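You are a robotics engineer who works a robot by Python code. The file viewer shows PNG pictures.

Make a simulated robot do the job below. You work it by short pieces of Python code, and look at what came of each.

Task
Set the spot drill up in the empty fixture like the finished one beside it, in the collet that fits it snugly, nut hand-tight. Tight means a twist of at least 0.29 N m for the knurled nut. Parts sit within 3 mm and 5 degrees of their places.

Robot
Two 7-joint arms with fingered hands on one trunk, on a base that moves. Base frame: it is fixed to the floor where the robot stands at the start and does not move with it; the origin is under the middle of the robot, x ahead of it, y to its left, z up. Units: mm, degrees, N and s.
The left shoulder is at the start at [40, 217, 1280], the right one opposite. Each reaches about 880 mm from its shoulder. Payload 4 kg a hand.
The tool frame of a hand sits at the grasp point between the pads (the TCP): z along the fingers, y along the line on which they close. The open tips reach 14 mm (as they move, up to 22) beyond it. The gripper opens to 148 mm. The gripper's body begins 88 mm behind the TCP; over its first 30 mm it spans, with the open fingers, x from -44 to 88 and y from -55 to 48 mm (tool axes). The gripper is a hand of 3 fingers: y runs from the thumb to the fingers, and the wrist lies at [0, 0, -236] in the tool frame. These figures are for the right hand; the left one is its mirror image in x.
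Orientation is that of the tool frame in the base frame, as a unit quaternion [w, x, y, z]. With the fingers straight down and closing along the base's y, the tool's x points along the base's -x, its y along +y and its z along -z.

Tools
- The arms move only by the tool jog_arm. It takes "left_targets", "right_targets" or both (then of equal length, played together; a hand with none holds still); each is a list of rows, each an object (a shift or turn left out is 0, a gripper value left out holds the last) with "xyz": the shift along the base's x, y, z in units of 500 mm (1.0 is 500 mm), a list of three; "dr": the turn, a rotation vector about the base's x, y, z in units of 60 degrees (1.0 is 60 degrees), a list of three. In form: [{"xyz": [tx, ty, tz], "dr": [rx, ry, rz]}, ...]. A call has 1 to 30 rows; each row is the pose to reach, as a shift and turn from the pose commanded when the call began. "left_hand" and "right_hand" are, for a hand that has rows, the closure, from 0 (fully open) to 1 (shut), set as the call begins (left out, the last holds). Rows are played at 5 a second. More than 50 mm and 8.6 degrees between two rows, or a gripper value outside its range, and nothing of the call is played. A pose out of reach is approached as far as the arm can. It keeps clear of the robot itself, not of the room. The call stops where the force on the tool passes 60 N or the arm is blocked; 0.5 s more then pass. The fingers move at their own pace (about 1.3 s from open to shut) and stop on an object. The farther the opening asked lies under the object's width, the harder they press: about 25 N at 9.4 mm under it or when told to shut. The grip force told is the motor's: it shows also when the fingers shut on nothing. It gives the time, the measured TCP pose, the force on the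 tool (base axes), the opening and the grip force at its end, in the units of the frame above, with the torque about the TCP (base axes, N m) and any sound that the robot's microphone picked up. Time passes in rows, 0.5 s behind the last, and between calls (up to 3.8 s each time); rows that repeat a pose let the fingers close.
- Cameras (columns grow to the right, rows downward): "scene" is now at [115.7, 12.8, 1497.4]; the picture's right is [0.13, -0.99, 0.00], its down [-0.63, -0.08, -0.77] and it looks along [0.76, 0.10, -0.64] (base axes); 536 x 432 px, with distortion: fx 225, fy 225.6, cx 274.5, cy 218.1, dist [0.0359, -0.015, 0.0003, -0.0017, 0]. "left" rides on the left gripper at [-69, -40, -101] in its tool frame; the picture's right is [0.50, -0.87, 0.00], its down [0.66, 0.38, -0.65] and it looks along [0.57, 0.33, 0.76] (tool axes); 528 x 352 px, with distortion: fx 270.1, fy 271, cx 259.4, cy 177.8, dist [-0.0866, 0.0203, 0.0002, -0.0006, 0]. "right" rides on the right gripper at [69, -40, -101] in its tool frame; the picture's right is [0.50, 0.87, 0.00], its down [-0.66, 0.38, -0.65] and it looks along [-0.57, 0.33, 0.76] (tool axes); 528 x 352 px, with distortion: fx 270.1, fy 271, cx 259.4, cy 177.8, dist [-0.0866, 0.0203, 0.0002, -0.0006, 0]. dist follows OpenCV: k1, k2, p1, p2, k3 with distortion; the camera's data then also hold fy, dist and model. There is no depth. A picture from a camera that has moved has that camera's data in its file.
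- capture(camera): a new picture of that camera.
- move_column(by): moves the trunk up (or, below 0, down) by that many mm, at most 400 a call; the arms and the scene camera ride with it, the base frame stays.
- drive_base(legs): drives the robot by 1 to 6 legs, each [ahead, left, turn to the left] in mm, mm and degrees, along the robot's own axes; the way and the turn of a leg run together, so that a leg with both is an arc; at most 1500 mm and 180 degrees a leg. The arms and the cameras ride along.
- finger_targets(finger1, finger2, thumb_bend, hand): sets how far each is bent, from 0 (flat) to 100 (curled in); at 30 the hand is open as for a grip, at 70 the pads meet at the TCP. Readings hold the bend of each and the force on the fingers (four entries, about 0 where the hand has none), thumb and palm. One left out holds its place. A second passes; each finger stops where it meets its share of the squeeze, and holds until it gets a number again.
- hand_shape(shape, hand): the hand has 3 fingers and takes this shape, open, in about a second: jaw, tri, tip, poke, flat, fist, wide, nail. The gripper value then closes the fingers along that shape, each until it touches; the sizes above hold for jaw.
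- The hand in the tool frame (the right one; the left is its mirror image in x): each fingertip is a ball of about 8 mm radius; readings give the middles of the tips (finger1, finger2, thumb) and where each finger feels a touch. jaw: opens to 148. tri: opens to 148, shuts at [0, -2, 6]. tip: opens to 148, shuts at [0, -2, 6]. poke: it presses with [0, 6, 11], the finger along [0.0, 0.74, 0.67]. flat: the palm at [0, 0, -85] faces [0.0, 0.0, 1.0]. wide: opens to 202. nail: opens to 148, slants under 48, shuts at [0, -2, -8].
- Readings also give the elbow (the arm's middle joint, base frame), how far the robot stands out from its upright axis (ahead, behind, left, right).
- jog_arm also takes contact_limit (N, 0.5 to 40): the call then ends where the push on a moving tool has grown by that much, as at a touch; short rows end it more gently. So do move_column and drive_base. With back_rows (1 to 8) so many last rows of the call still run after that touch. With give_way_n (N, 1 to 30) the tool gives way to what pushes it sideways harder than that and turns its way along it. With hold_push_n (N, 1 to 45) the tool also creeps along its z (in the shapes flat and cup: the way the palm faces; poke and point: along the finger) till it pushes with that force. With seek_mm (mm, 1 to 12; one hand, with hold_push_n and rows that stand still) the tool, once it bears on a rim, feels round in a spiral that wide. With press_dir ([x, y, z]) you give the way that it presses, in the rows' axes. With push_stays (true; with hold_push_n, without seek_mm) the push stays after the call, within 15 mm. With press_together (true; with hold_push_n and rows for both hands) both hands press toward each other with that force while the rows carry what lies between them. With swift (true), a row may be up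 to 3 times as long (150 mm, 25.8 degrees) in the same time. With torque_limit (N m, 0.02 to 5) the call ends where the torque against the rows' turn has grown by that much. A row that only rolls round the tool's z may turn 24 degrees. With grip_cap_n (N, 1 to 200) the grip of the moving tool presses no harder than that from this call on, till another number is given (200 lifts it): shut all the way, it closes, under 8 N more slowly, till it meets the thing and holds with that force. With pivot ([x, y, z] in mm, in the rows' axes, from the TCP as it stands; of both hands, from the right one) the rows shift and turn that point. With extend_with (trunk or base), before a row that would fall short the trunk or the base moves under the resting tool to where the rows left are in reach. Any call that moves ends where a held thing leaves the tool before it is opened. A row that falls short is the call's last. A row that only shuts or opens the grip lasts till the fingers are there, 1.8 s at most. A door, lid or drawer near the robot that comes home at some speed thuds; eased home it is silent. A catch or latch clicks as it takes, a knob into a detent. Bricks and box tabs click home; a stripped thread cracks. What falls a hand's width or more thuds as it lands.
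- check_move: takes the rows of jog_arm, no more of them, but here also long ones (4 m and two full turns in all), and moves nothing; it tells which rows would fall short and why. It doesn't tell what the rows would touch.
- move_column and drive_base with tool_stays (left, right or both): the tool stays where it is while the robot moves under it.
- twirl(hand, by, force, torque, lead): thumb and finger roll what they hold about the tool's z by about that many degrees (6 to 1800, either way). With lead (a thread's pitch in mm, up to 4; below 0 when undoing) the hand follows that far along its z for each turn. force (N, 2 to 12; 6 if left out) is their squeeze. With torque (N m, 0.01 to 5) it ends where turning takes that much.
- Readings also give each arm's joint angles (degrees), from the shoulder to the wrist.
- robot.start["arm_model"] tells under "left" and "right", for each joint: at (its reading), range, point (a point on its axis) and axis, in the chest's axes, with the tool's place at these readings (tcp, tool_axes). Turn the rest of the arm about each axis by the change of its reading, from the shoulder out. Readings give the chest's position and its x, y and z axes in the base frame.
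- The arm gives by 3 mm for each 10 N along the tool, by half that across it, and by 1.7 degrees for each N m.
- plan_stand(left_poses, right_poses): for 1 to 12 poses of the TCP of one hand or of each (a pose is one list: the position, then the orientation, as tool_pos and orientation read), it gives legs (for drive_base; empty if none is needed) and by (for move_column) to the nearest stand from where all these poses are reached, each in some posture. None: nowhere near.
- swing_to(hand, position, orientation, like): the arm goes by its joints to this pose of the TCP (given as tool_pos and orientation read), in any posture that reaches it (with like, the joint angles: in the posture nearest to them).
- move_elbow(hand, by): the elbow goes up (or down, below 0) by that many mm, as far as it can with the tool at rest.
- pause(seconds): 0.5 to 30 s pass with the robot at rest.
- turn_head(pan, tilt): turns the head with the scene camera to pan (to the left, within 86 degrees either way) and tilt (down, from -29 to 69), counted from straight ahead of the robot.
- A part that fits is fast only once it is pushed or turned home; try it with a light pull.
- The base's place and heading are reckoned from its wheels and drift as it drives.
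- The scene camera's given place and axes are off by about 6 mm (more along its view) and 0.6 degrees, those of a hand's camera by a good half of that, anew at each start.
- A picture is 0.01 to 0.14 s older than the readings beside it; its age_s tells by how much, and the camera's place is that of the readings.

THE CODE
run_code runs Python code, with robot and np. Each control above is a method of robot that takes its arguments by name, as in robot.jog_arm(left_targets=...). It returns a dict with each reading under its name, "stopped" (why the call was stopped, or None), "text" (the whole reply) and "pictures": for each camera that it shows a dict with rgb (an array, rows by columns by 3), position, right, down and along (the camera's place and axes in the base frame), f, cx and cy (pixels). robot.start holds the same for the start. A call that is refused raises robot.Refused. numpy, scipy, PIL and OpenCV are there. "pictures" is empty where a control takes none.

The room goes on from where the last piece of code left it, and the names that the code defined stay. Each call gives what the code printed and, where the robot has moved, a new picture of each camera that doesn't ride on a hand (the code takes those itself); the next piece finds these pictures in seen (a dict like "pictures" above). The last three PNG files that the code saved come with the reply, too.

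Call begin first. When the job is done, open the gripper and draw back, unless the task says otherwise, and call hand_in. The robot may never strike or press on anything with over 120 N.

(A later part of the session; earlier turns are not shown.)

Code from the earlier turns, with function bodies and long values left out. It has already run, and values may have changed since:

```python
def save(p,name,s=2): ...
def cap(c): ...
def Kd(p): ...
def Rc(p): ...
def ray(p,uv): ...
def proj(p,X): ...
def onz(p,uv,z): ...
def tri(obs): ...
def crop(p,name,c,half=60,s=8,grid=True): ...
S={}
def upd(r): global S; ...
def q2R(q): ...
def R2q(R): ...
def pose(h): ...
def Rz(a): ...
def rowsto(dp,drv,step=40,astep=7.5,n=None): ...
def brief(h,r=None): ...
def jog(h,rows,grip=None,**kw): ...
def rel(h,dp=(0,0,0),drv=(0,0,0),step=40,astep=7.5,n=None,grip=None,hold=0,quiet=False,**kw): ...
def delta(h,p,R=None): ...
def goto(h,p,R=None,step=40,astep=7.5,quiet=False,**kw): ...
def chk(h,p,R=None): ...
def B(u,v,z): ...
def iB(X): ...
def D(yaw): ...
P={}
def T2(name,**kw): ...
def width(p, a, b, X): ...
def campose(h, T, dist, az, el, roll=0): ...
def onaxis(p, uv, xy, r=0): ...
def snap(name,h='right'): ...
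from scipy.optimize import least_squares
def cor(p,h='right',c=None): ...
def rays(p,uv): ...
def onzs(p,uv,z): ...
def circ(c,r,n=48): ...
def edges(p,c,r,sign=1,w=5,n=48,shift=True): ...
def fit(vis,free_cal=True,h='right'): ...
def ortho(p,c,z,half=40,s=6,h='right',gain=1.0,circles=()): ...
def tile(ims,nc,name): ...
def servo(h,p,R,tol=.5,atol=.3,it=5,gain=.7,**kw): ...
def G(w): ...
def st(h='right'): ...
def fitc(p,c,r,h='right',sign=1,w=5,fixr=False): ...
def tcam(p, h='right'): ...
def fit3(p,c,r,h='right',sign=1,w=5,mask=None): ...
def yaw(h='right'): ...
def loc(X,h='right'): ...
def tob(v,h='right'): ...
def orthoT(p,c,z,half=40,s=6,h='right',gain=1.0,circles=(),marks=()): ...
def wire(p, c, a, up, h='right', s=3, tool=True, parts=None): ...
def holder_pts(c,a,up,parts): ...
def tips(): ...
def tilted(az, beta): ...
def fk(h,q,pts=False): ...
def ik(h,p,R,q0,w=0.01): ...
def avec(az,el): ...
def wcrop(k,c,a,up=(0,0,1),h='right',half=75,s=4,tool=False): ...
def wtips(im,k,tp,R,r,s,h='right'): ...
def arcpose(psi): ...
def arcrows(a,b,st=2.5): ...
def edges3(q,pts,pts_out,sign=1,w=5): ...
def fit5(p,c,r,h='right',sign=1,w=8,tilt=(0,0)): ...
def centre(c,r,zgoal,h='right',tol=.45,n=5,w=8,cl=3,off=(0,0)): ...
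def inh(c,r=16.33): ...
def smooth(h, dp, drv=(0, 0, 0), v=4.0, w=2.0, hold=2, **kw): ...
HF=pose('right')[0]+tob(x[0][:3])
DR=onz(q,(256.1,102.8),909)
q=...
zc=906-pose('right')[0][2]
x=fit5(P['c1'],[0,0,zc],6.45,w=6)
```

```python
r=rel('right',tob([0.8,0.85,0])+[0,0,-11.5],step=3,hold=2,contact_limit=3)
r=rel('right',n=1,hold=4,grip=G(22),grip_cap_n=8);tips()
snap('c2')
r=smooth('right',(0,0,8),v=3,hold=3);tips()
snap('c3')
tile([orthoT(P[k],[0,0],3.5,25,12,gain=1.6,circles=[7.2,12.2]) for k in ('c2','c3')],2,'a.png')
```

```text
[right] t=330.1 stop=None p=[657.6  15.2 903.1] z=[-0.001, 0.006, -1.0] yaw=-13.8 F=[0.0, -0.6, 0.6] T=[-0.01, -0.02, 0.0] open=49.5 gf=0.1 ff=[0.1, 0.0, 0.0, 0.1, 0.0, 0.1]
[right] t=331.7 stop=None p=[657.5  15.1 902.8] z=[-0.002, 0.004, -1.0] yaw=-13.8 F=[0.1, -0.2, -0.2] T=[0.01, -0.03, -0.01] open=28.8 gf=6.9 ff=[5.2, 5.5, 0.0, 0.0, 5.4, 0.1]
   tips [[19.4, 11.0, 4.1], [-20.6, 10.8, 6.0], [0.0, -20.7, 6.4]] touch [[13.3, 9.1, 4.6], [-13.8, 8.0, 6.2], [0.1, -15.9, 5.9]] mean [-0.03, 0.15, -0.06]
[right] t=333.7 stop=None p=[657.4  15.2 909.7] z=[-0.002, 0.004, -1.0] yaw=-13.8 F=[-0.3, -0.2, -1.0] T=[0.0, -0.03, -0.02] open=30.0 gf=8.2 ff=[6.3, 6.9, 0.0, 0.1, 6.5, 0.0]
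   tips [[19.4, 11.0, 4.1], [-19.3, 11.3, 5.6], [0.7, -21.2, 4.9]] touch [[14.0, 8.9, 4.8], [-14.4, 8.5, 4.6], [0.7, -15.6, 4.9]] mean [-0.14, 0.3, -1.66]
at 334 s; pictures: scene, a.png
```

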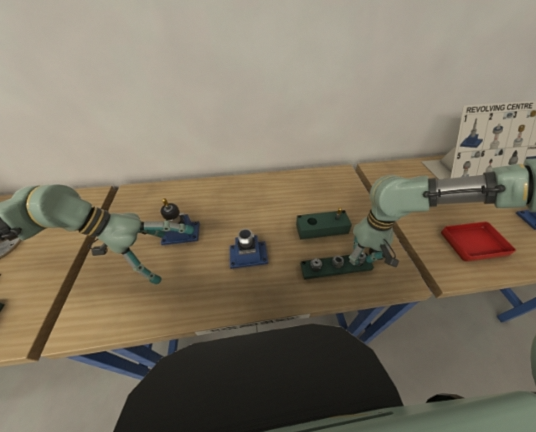

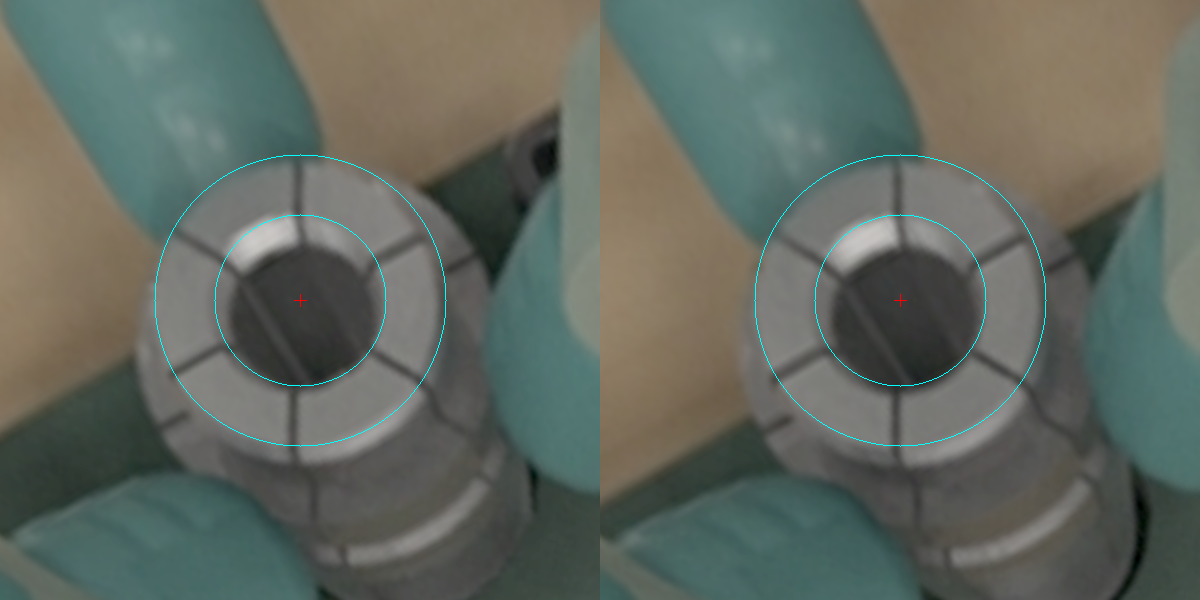

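```python
r=smooth('right',(0,0,48),v=6);tips()
p0=pose('right')[0]
if not r['stopped']: r=smooth('right',np.array([650,270,958])-p0,v=8);tips()
if not r['stopped']: r=smooth('right',(0,0,64),v=6);tips()
if not r['stopped']: r=smooth('right',np.array([HF[0],HF[1],1022])-pose('right')[0],v=6);tips()
snap('c4');snap('c4l','left')
zh=971-pose('right')[0][2]
tile([orthoT(P['c4'],[0,0],3.5,30,10,gain=1.6,circles=[7.2,12.2]),orthoT(P['c4'],[0,0],zh,30,10,gain=1.4,circles=[16.33,19.7])],2,'a.png');crop(P['c4l'],'b.png',(260,210),(45,40),12)
```

```text
[right] t=337.1 stop=None p=[657.7  16.  957.6] z=[-0.002, 0.004, -1.0] yaw=-13.8 F=[-0.7, -0.7, -1.2] T=[0.02, 0.0, -0.01] open=29.7 gf=7.7 ff=[6.1, 6.7, 0.1, 0.0, 6.2, 0.1]
   tips [[19.4, 11.0, 4.1], [-19.3, 11.3, 5.6], [0.7, -21.2, 4.9]] touch [[13.6, 9.0, 4.8], [-13.1, 7.6, 5.4], [-0.4, -16.4, 4.8]] mean [-0.05, -0.1, -2.01]
[right] t=342.4 stop=None p=[653.9 143.4 958.4] z=[-0.002, 0.004, -1.0] yaw=-13.8 F=[0.6, -0.6, -1.3] T=[-0.02, 0.0, 0.03] open=30.0 gf=8.2 ff=[6.2, 7.0, 0.1, 0.0, 7.0, 0.0]
[right] t=348.2 stop=None p=[650.1 270.2 959.4] z=[-0.002, 0.004, -1.0] yaw=-13.8 F=[0.1, 0.4, -1.5] T=[0.0, 0.0, -0.02] open=29.7 gf=8.1 ff=[6.4, 6.4, 0.0, 0.1, 6.6, 0.0]
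   tips [[18.9, 11.1, 5.3], [-18.8, 10.5, 4.7], [0.3, -21.0, 5.9]] touch [[14.7, 8.6, 5.0], [-14.2, 8.2, 5.0], [-0.1, -16.0, 4.7]] mean [-0.37, 0.12, -1.72]
[right] t=351.9 stop=None p=[ 649.8  269.7 1023.5] z=[-0.002, 0.004, -1.0] yaw=-13.8 F=[-0.3, -0.1, -1.0] T=[-0.01, -0.01, 0.0] open=28.9 gf=7.6 ff=[5.9, 6.7, 0.1, 0.0, 6.0, 0.0]
   tips [[19.3, 11.5, 5.5], [-19.3, 11.6, 4.8], [0.0, -21.0, 5.2]] touch [[14.6, 9.2, 5.4], [-14.4, 8.2, 5.0], [1.3, -15.5, 6.1]] mean [0.16, 0.0, -1.1]
[right] t=356.6 stop=None p=[ 646.3  351.5 1021.1] z=[-0.002, 0.004, -1.0] yaw=-13.8 F=[0.0, -0.3, -1.7] T=[0.0, 0.02, 0.01] open=29.3 gf=7.9 ff=[6.6, 6.9, 0.1, 0.0, 6.5, 0.1]
   tips [[19.6, 11.4, 5.3], [-19.1, 10.3, 5.1], [-0.3, -21.3, 5.9]] touch [[14.3, 8.9, 4.6], [-13.7, 7.2, 5.1], [1.3, -16.0, 6.1]] mean [-0.49, -0.07, -1.22]
at 358 s; pictures: scene, a.png, b.png
```

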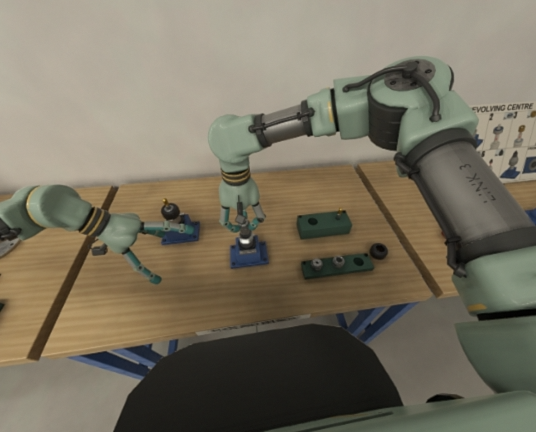

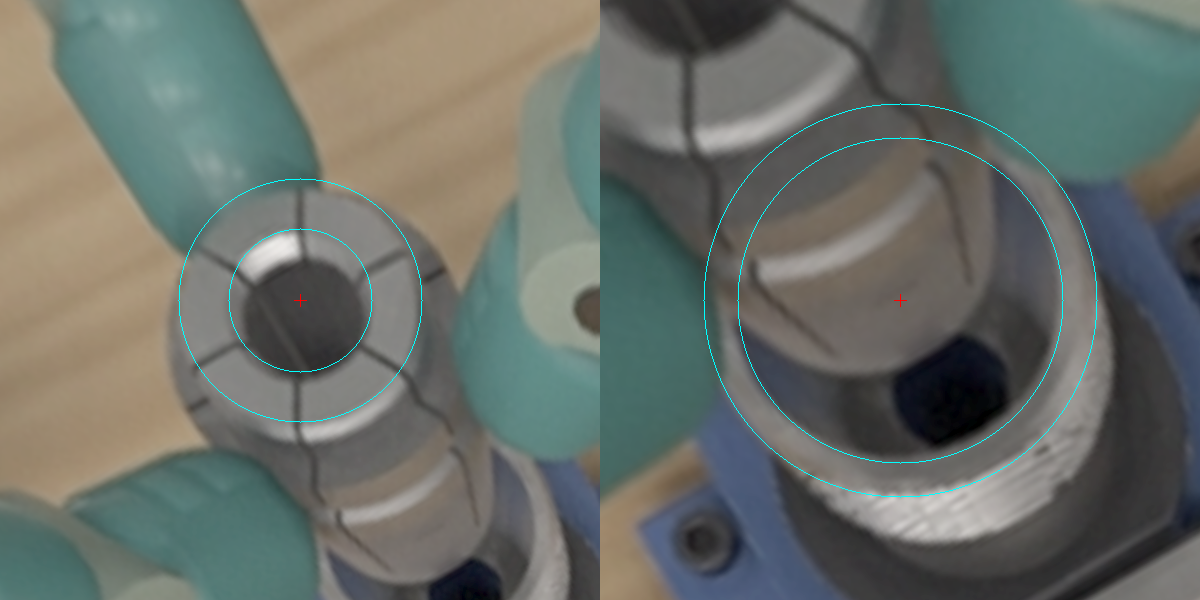

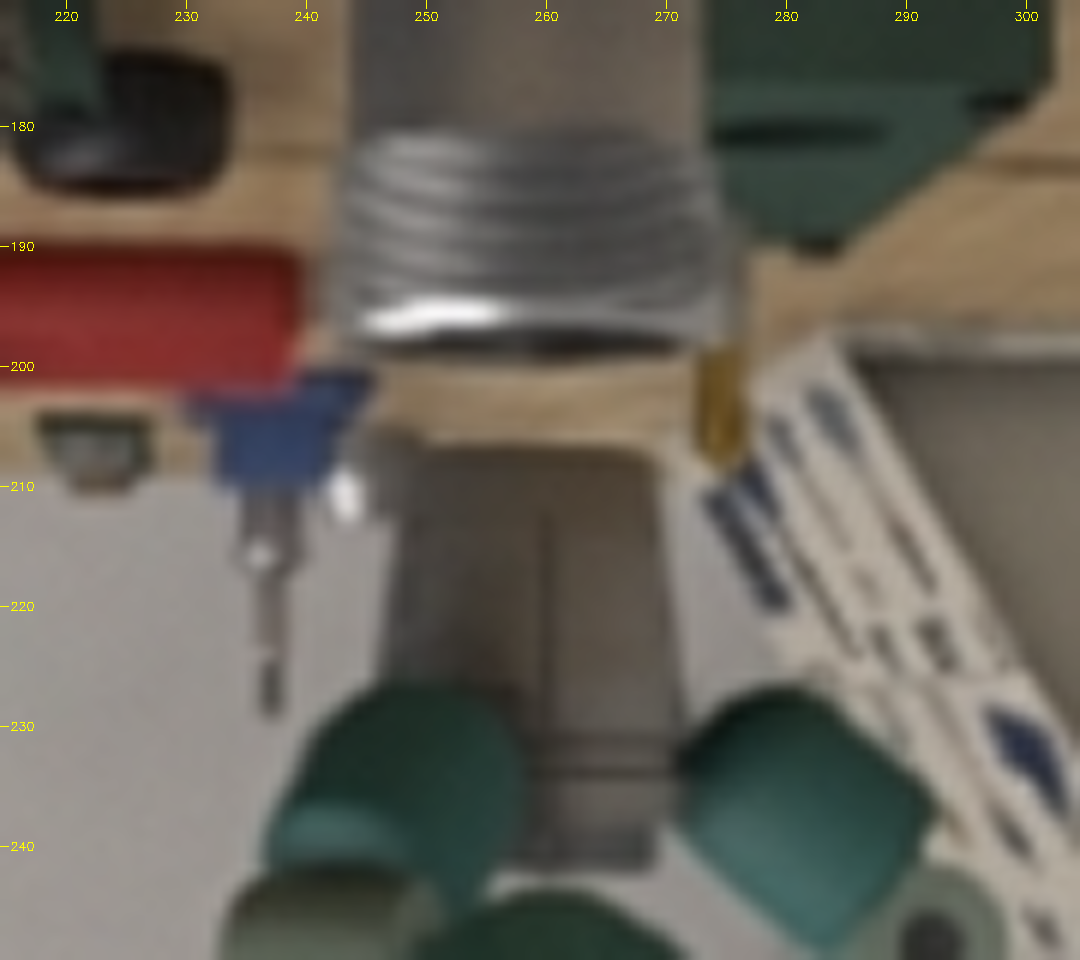

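```python
r=rel('right',(0,0,-20),step=2.5,contact_limit=3,hold=1);tips()
if not r['stopped']: r=rel('right',(0,0,-26),step=1.2,contact_limit=3.5,hold=2);tips()
r=rel('right',n=1,hold=3);tips()
snap('c5');snap('c5l','left')
zh=971-pose('right')[0][2]
tile([orthoT(P['c5'],[0,0],3.5,30,10,gain=1.6,circles=[7.2,12.2]),orthoT(P['c5'],[0,0],zh,30,10,gain=1.4,circles=[16.33,19.7])],2,'a.png');crop(P['c5l'],'b.png',(260,200),(45,40),12)
```

```text
[right] t=359.8 stop=None p=[ 645.4  351.5 1001.9] z=[-0.002, 0.004, -1.0] yaw=-13.8 F=[-0.5, 0.4, -1.5] T=[0.02, -0.01, 0.0] open=29.3 gf=8.1 ff=[7.0, 6.9, 0.0, 0.1, 6.4, 0.0]
   tips [[19.6, 11.4, 5.3], [-19.1, 11.4, 5.2], [-0.3, -21.3, 5.9]] touch [[13.7, 7.3, 5.0], [-14.2, 7.9, 4.9], [0.2, -16.1, 6.1]] mean [0.05, 0.21, -1.54]
[right] t=363.9 stop=stopped in row 18 (right hand): the force on the tool changed by as much as was asked; the commanded pose now lies on the row's line, as far along as the tool got p=[645.1 352.8 984.8] z=[-0.002, 0.002, -1.0] yaw=-13.8 F=[-0.3, -1.0, 0.4] T=[-0.05, -0.01, 0.04] open=29.6 gf=8.1 ff=[7.0, 6.9, 0.0, 0.0, 7.3, 0.0]
   tips [[19.6, 11.4, 5.3], [-18.8, 10.0, 5.8], [-0.3, -21.3, 5.9]] touch [[13.4, 8.0, 5.0], [-13.7, 8.0, 5.0], [0.0, -16.4, 6.3]] mean [0.05, 0.21, -1.54]
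[right] t=364.8 stop=None p=[645.  352.8 984.8] z=[-0.002, 0.002, -1.0] yaw=-13.8 F=[-0.8, -0.4, -1.3] T=[-0.04, 0.03, -0.03] open=29.6 gf=8.0 ff=[7.0, 6.8, 0.0, 0.0, 7.4, 0.0]
   tips [[19.6, 11.4, 5.3], [-18.8, 10.0, 5.8], [-0.3, -21.3, 5.9]] touch [[13.7, 8.1, 5.2], [-13.8, 8.0, 5.2], [0.5, -16.5, 6.4]] mean [-0.07, -0.71, -0.3]
at 366 s; pictures: scene, a.png, b.png
```

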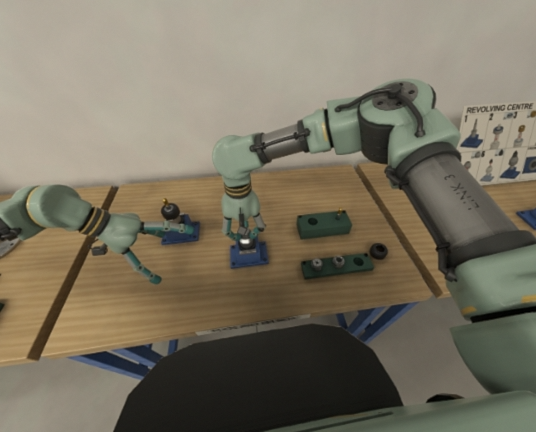

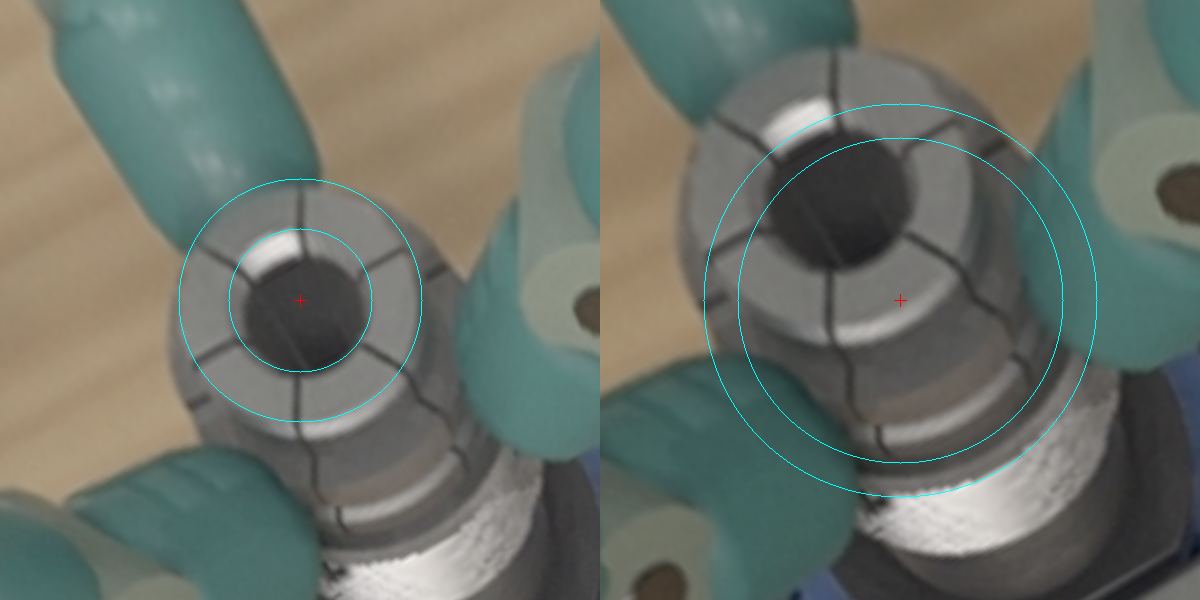

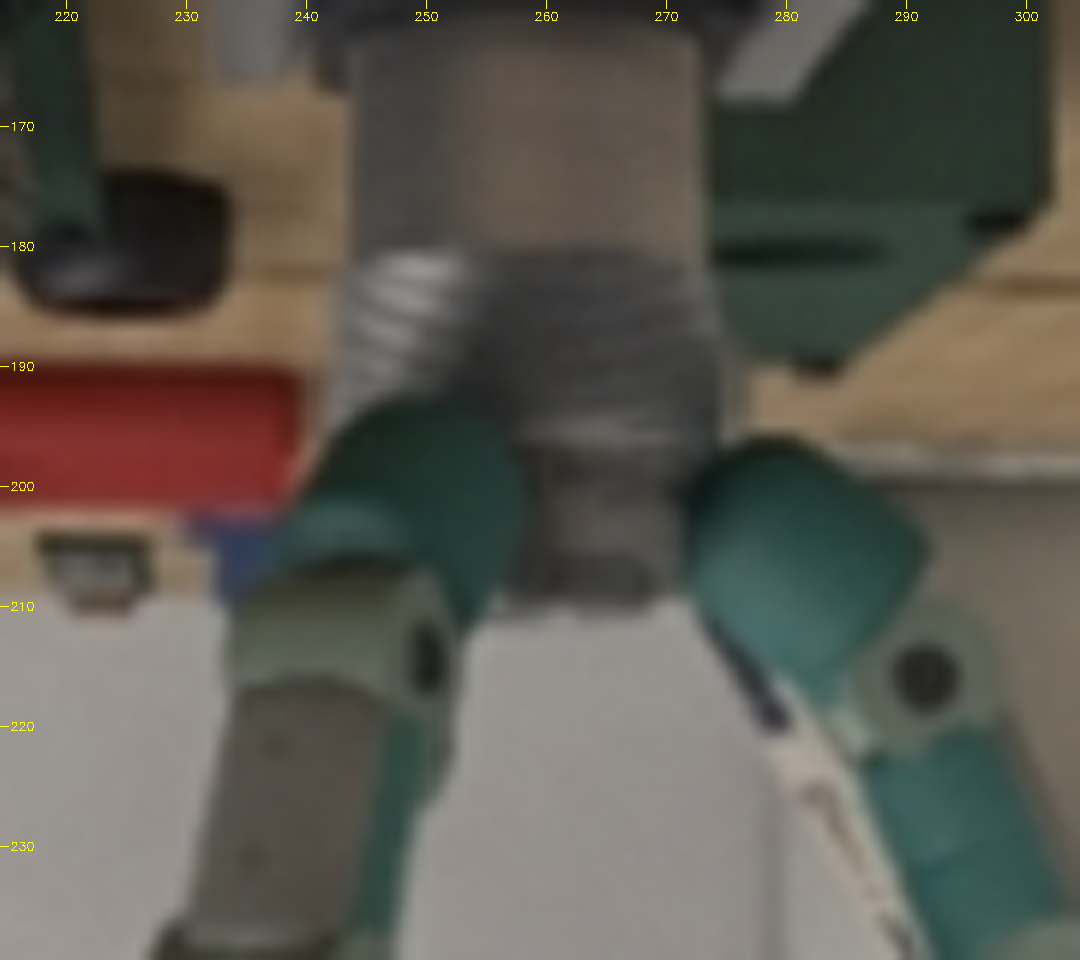

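```python
r=rel('right',n=1,hold=3,grip=G(52));
snap('c6')
r=rel('right',(0,0,30),step=6,hold=2)
snap('c7');snap('c7l','left')
zc=987-pose('right')[0][2]
tile([orthoT(P['c6'],[0,0],3.5,30,10,gain=1.6,circles=[7.2,12.2]),orthoT(P['c7'],[0,0],zc,30,10,gain=1.4,circles=[7.2,12.2])],2,'a.png');crop(P['c7l'],'b.png',(260,200),(45,40),12)
```

```text
[right] t=367.6 stop=None p=[644.6 352.4 984.4] z=[-0.002, 0.004, -1.0] yaw=-13.8 F=[0.2, 0.1, -0.5] T=[-0.02, 0.02, 0.0] open=51.2 gf=0.1 ff=[0.1, 0.1, 0.0, 0.1, 0.0, 0.0]
[right] t=369.6 stop=None p=[ 644.3  352.4 1014.5] z=[-0.002, 0.004, -1.0] yaw=-13.8 F=[-0.1, 0.2, 0.3] T=[0.03, 0.0, -0.03] open=51.2 gf=0.1 ff=[0.1, 0.1, 0.0, 0.0, 0.0, 0.0]
at 371 s; pictures: scene, a.png, b.png
```

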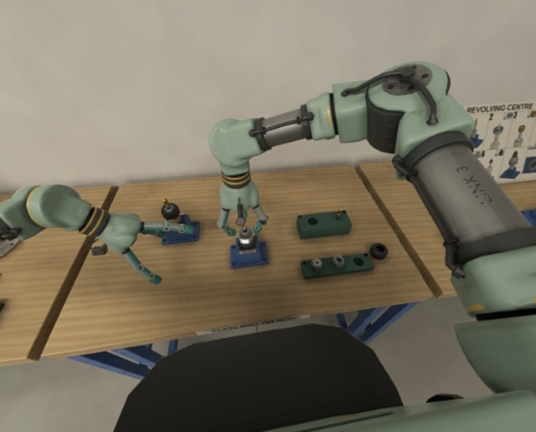

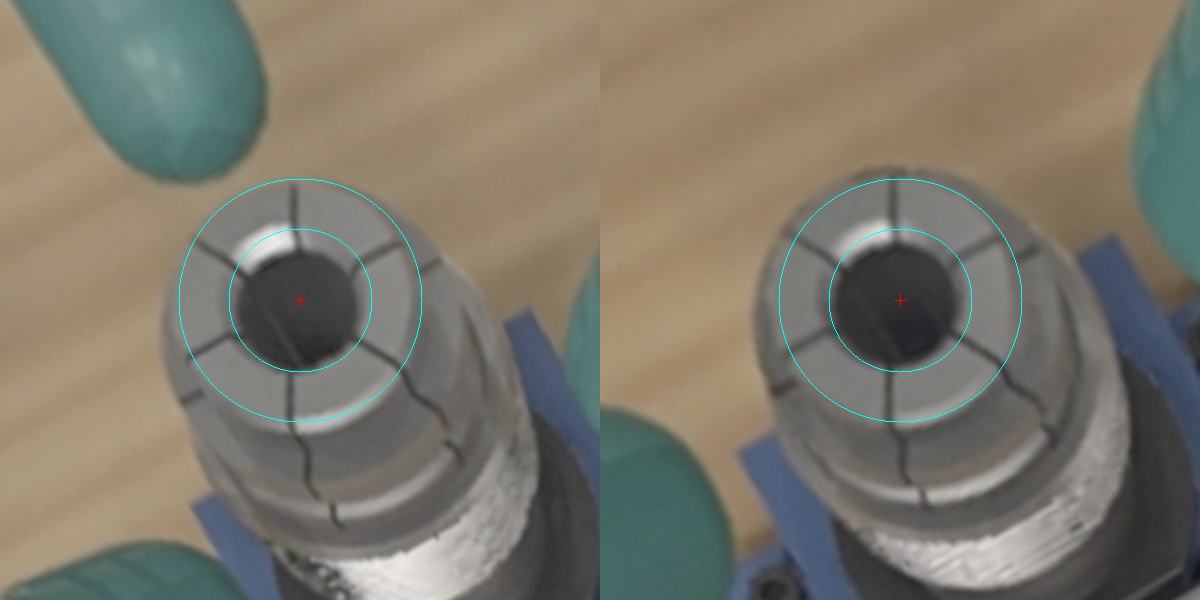

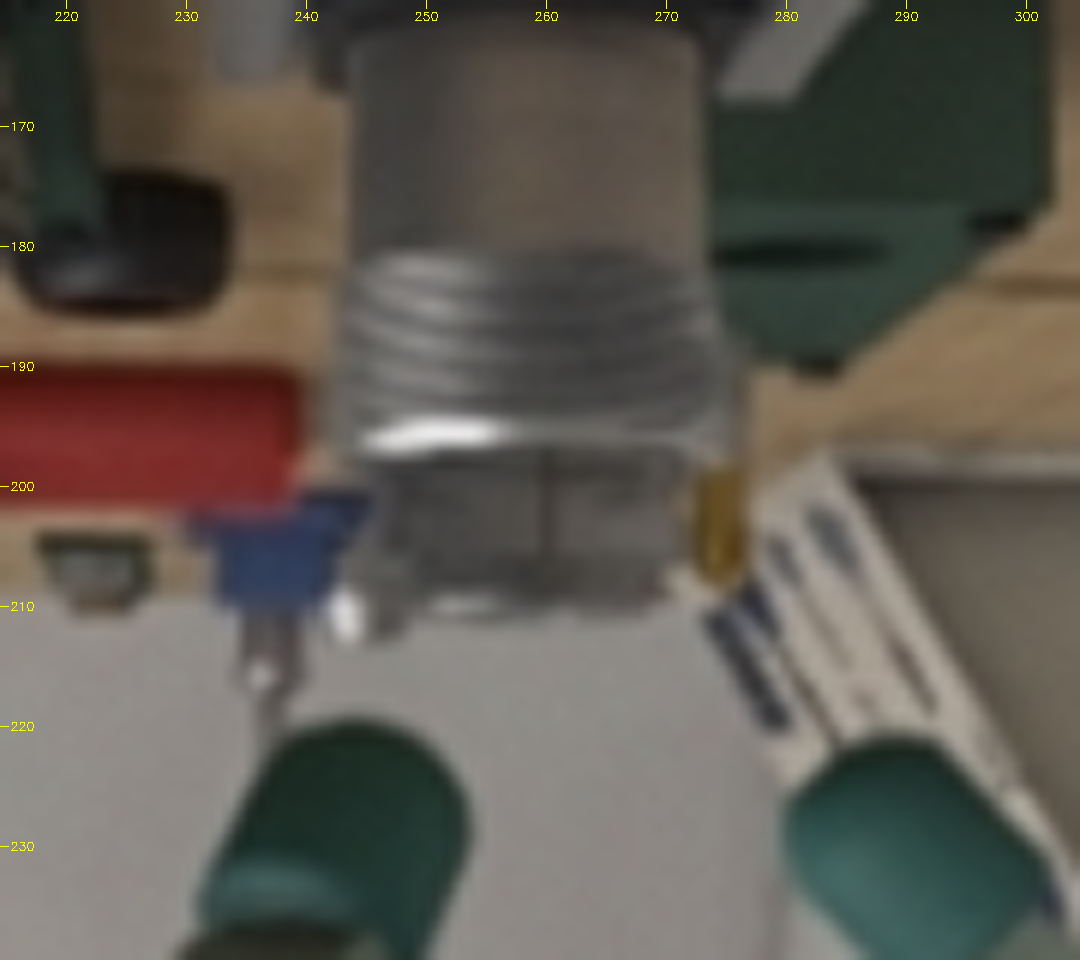

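```python
r=goto('right',[DR[0],DR[1],1010],D(-14),step=30,hold=1,grip=G(36))
r=rel('right',(0,0,-38),step=8,hold=2,contact_limit=3)
snap('dr1')
zb=909-pose('right')[0][2]
a=orthoT(P['dr1'],[0,0],zb,20,14,gain=2.2,circles=[7.15])
b=orthoT(P['dr1'],[0,0],zb+25.5,20,14,gain=2.2,circles=[5.9])
tile([a,b],2,'a.png')
```

```text
[right] t=373.9 stop=None p=[ 797.8   76.6 1010. ] z=[-0.002, 0.004, -1.0] yaw=-13.8 F=[0.7, -0.6, -0.2] T=[-0.01, 0.01, -0.01] open=36.8 gf=0.0 ff=[0.1, 0.1, 0.1, 0.0, 0.0, 0.0]
[right] t=376.0 stop=None p=[795.3  77.7 971.9] z=[-0.002, 0.004, -1.0] yaw=-13.8 F=[0.2, 0.5, -0.1] T=[0.0, 0.01, 0.0] open=36.8 gf=0.0 ff=[0.0, 0.1, 0.0, 0.0, 0.0, 0.1]
at 377 s; pictures: scene, a.png
```

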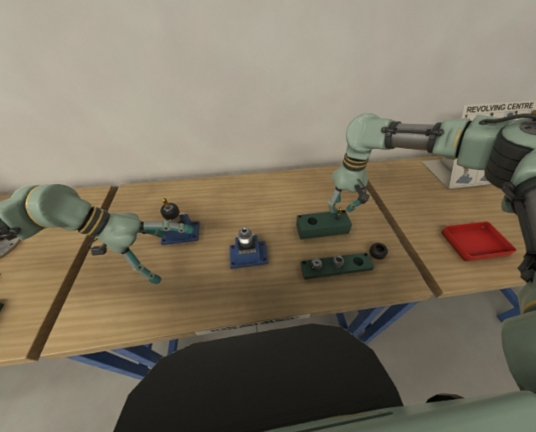

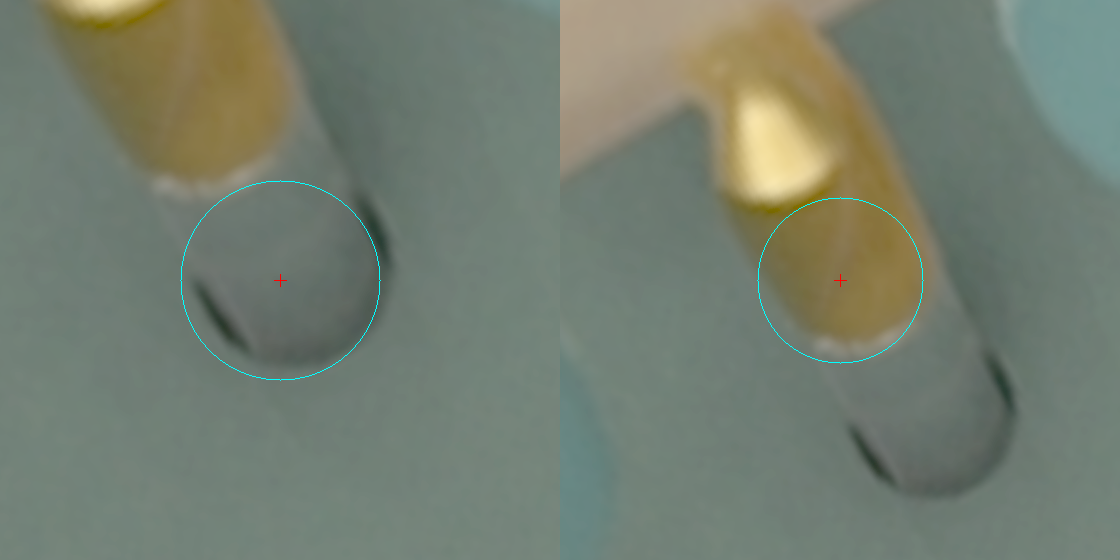

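```python
r=rel('right',tob([0.9,-0.9,0])+[0,0,-32.5],step=5,hold=2,contact_limit=3)
snap('dr2')
r=rel('right',n=1,hold=5,grip=G(3),grip_cap_n=5.5);tips()
snap('dr3')
r=smooth('right',(0,0,8),v=3,hold=3);tips()
snap('dr4')
zb=909-939.4
tile([orthoT(P['dr2'],[0,0],zb,20,10,gain=2.2,circles=[7.15])]+[orthoT(P[k],[0,0],-5,20,10,gain=2.2,circles=[5.9]) for k in ('dr3','dr4')],3,'a.png');save(P['dr4'],'b.png')
```

```text
[right] t=378.8 stop=None p=[796.6  76.4 938.2] z=[-0.002, 0.004, -1.0] yaw=-13.8 F=[-0.2, -0.1, -0.6] T=[-0.02, 0.04, 0.01] open=36.8 gf=0.1 ff=[0.0, 0.0, 0.0, 0.0, 0.0, 0.1]
[right] t=381.9 stop=None p=[796.9  76.  937.9] z=[-0.002, 0.004, -1.0] yaw=-13.8 F=[0.2, 0.1, 0.1] T=[-0.03, -0.05, -0.01] open=8.2 gf=5.4 ff=[4.7, 4.3, 0.0, 0.1, 4.2, 0.0]
   tips [[10.8, 6.3, 6.1], [-11.2, 5.8, 5.0], [-0.6, -10.0, 4.6]] touch [[5.7, 4.0, 6.5], [-5.7, 3.2, 5.5], [-0.6, -4.2, 6.8]] mean [-0.11, -0.04, -0.1]
[right] t=383.9 stop=None p=[797.1  76.6 947.6] z=[-0.002, 0.004, -1.0] yaw=-13.8 F=[0.2, 0.4, -0.5] T=[-0.03, -0.02, -0.01] open=8.2 gf=5.9 ff=[4.8, 4.4, 0.0, 0.1, 4.4, 0.0]
   tips [[10.8, 6.3, 6.1], [-11.2, 5.8, 5.0], [-0.6, -10.0, 4.6]] touch [[5.8, 4.8, 5.7], [-5.2, 3.9, 5.2], [0.1, -4.5, 6.4]] mean [0.17, -0.36, -0.67]
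at 384 s; pictures: scene, a.png, b.png
```

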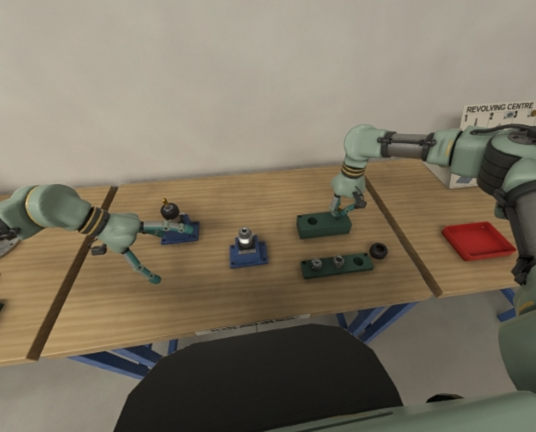

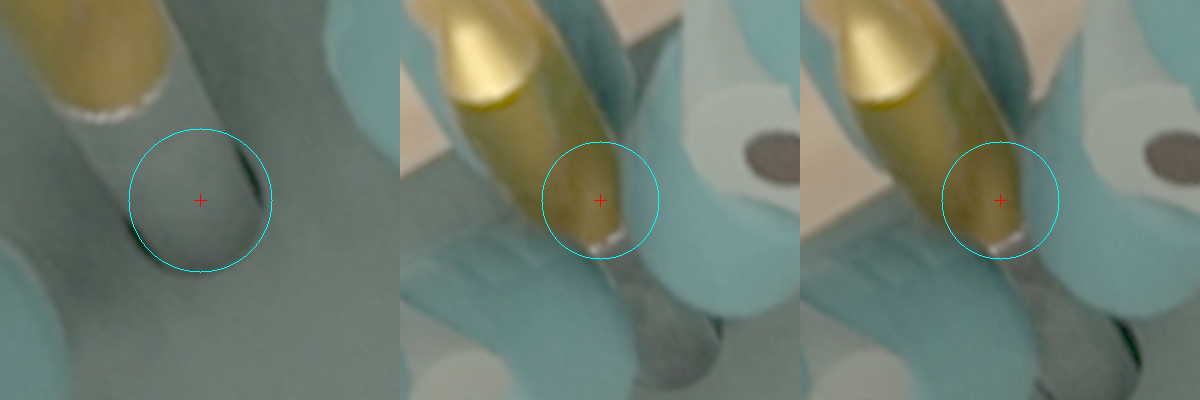

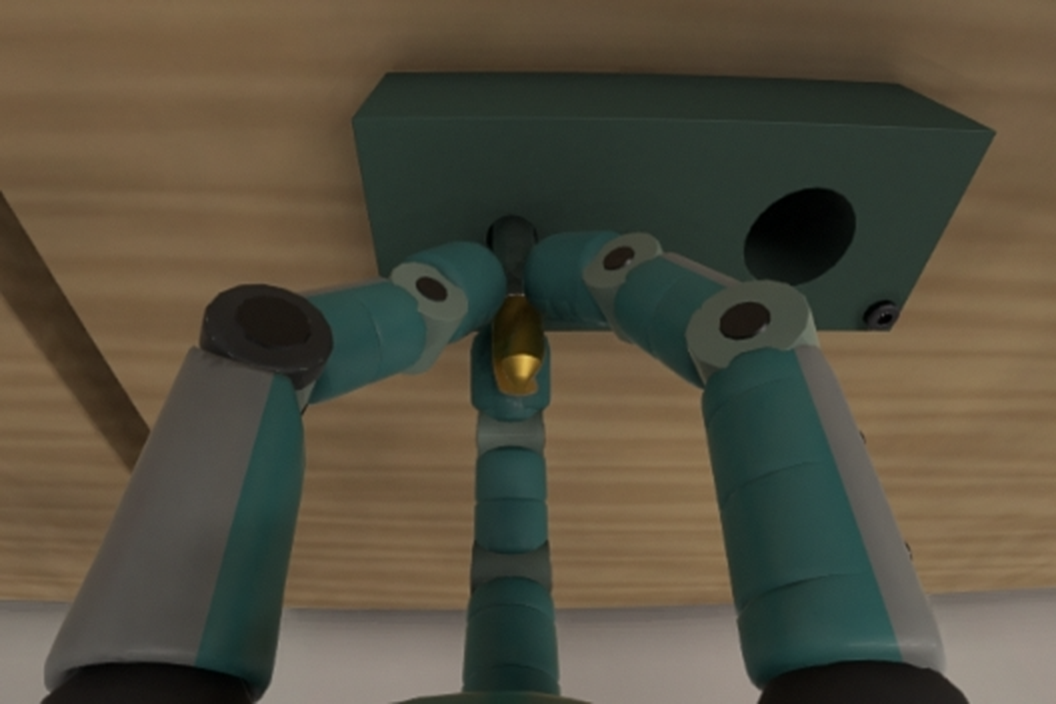

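```python
r=smooth('right',(0,0,50),v=5,hold=3);tips()
snap('dr5');snap('dr5l','left')
crop(P['dr5'],'a.png',(258,130),(60,75),7);crop(P['dr5l'],'b.png',(275,200),(45,40),12)
```

```text
[right] t=388.2 stop=None p=[796.7  76.8 996.7] z=[-0.002, 0.004, -1.0] yaw=-13.8 F=[0.3, -0.5, -1.4] T=[0.02, -0.02, 0.01] open=8.3 gf=5.4 ff=[4.4, 4.1, 0.0, 0.1, 4.3, 0.1]
   tips [[10.8, 6.3, 6.1], [-11.2, 5.8, 5.0], [-0.6, -10.0, 4.6]] touch [[5.8, 4.0, 5.8], [-5.1, 4.2, 5.1], [-0.6, -4.0, 5.3]] mean [-0.04, -0.35, -0.57]
at 389 s; pictures: scene, a.png, b.png
```

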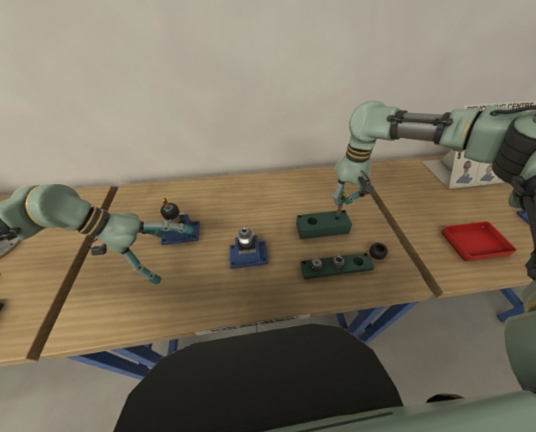

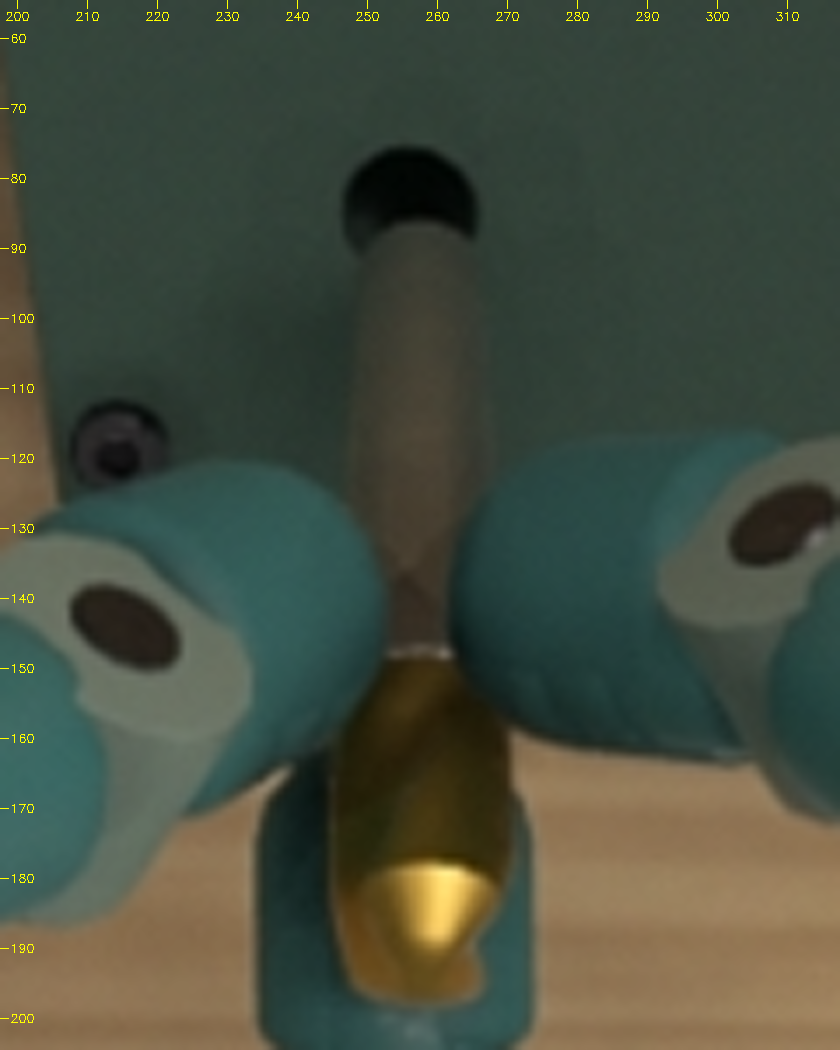

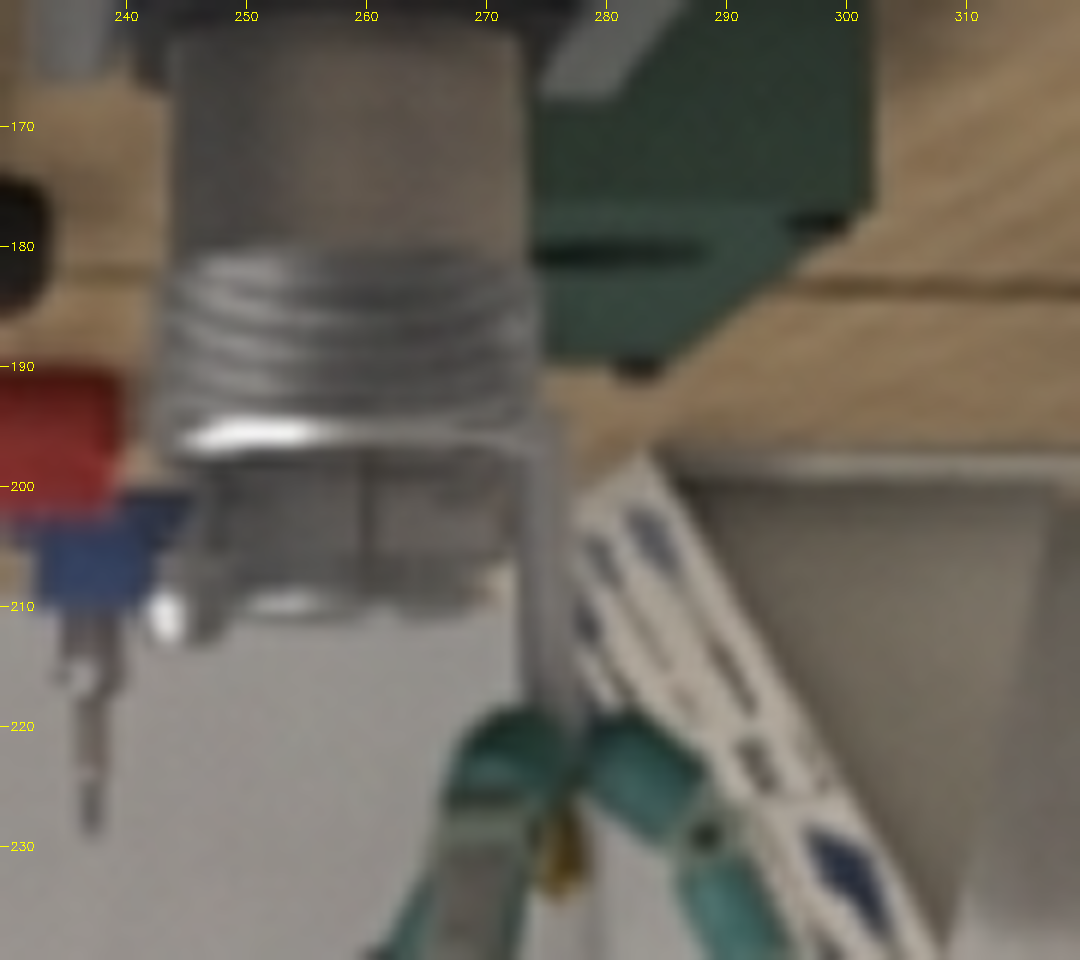

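```python
CT=np.array([644.8,352.5,987])
p0=pose('right')[0]
r=smooth('right',np.array([690,270,1005])-p0,v=8);tips()
if not r['stopped']: r=smooth('right',(0,0,74),v=6);tips()
if not r['stopped']: r=smooth('right',np.array([CT[0],CT[1],1079])-pose('right')[0],v=6);tips()
snap('dr6');snap('dr6l','left')
crop(P['dr6'],'a.png',(258,130),(60,75),7);crop(P['dr6l'],'b.png',(260,235),(50,60),8)
```

```text
[right] t=393.9 stop=None p=[ 742.5  173.5 1000.7] z=[-0.002, 0.004, -1.0] yaw=-13.8 F=[0.3, 0.4, -1.0] T=[0.0, -0.03, -0.04] open=8.9 gf=5.1 ff=[4.1, 3.6, 0.0, 0.1, 4.2, 0.0]
[right] t=399.1 stop=None p=[ 689.8  269.8 1005. ] z=[-0.002, 0.004, -1.0] yaw=-13.8 F=[-0.4, -0.6, -1.2] T=[0.0, -0.01, 0.02] open=8.9 gf=5.0 ff=[4.2, 3.8, 0.0, 0.0, 4.2, 0.0]
   tips [[10.4, 6.2, 5.6], [-11.3, 5.8, 6.1], [-0.6, -10.0, 4.6]] touch [[5.5, 4.3, 6.6], [-5.3, 4.2, 5.8], [1.0, -4.6, 6.7]] mean [-0.1, -0.32, -0.71]
[right] t=403.5 stop=None p=[ 689.   269.6 1078.8] z=[-0.002, 0.004, -1.0] yaw=-13.8 F=[0.6, 0.3, -0.5] T=[0.0, -0.03, 0.02] open=8.5 gf=5.8 ff=[4.3, 4.1, 0.0, 0.1, 3.7, 0.0]
   tips [[11.2, 6.6, 5.5], [-10.5, 7.3, 5.5], [-0.6, -10.0, 4.6]] touch [[6.7, 3.9, 6.6], [-5.4, 5.1, 5.2], [0.4, -4.0, 5.1]] mean [0.3, 0.0, -0.99]
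[right] t=408.7 stop=None p=[ 645.6  353.5 1079.7] z=[-0.002, 0.002, -1.0] yaw=-14.3 F=[0.1, -0.4, -0.3] T=[-0.02, 0.03, 0.02] open=8.9 gf=5.5 ff=[4.4, 4.2, 0.0, 0.0, 4.0, 0.0]
   tips [[11.0, 6.1, 6.7], [-11.4, 5.9, 5.3], [-0.6, -10.0, 4.6]] touch [[5.5, 4.7, 5.2], [-4.9, 3.5, 5.2], [0.4, -4.1, 5.0]] mean [-0.2, -0.21, -0.69]
at 410 s; pictures: scene, a.png, b.png
```

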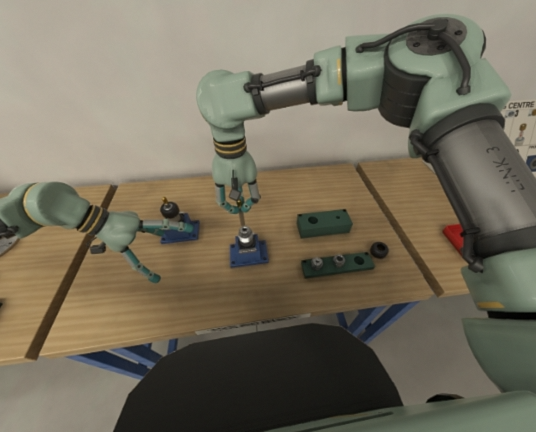

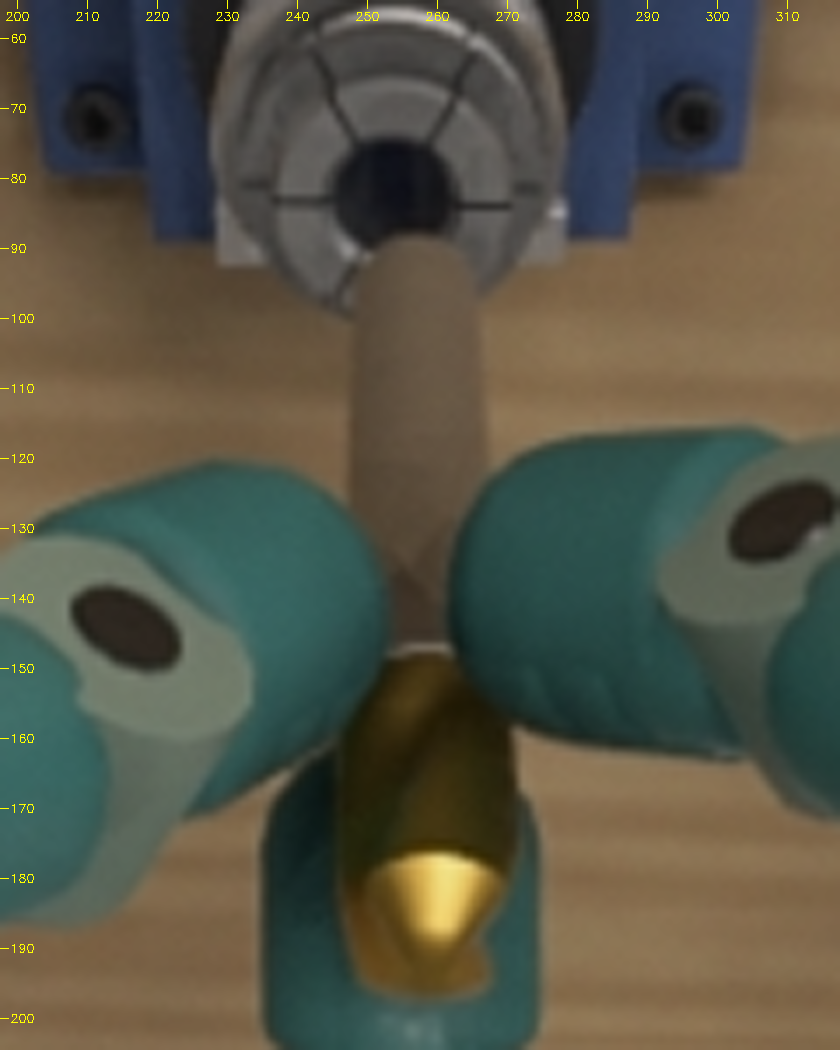

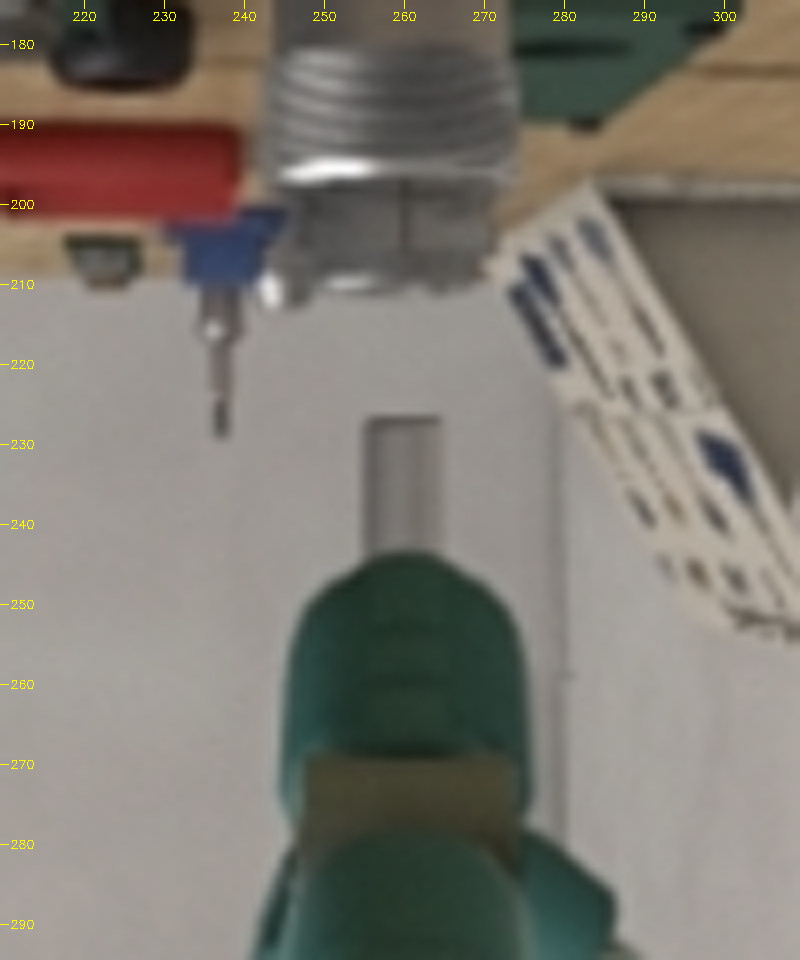

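```python
def shift2(dl,dr):
    A=np.array([P['dr6l']['right'][:2],P['dr6']['right'][:2]]);return np.r_[np.linalg.solve(A,[dl,dr]),0]
d=shift2(-1.7,-2.3);print(d)
r=smooth('right',d+[0,0,-15],v=3,hold=3)
snap('dr7');snap('dr7l','left')
crop(P['dr7'],'a.png',(256,95),(30,30),14);crop(P['dr7l'],'b.png',(260,212),(30,30),14)
```

```text
[-0.78 -2.61  0.  ]
[right] t=412.0 stop=None p=[ 644.1  349.9 1065.8] z=[-0.002, 0.002, -1.0] yaw=-14.3 F=[-0.6, -0.1, -0.6] T=[0.03, 0.01, -0.03] open=8.9 gf=5.5 ff=[4.4, 4.2, 0.1, 0.1, 4.0, 0.1]
at 413 s; pictures: scene, a.png, b.png
```

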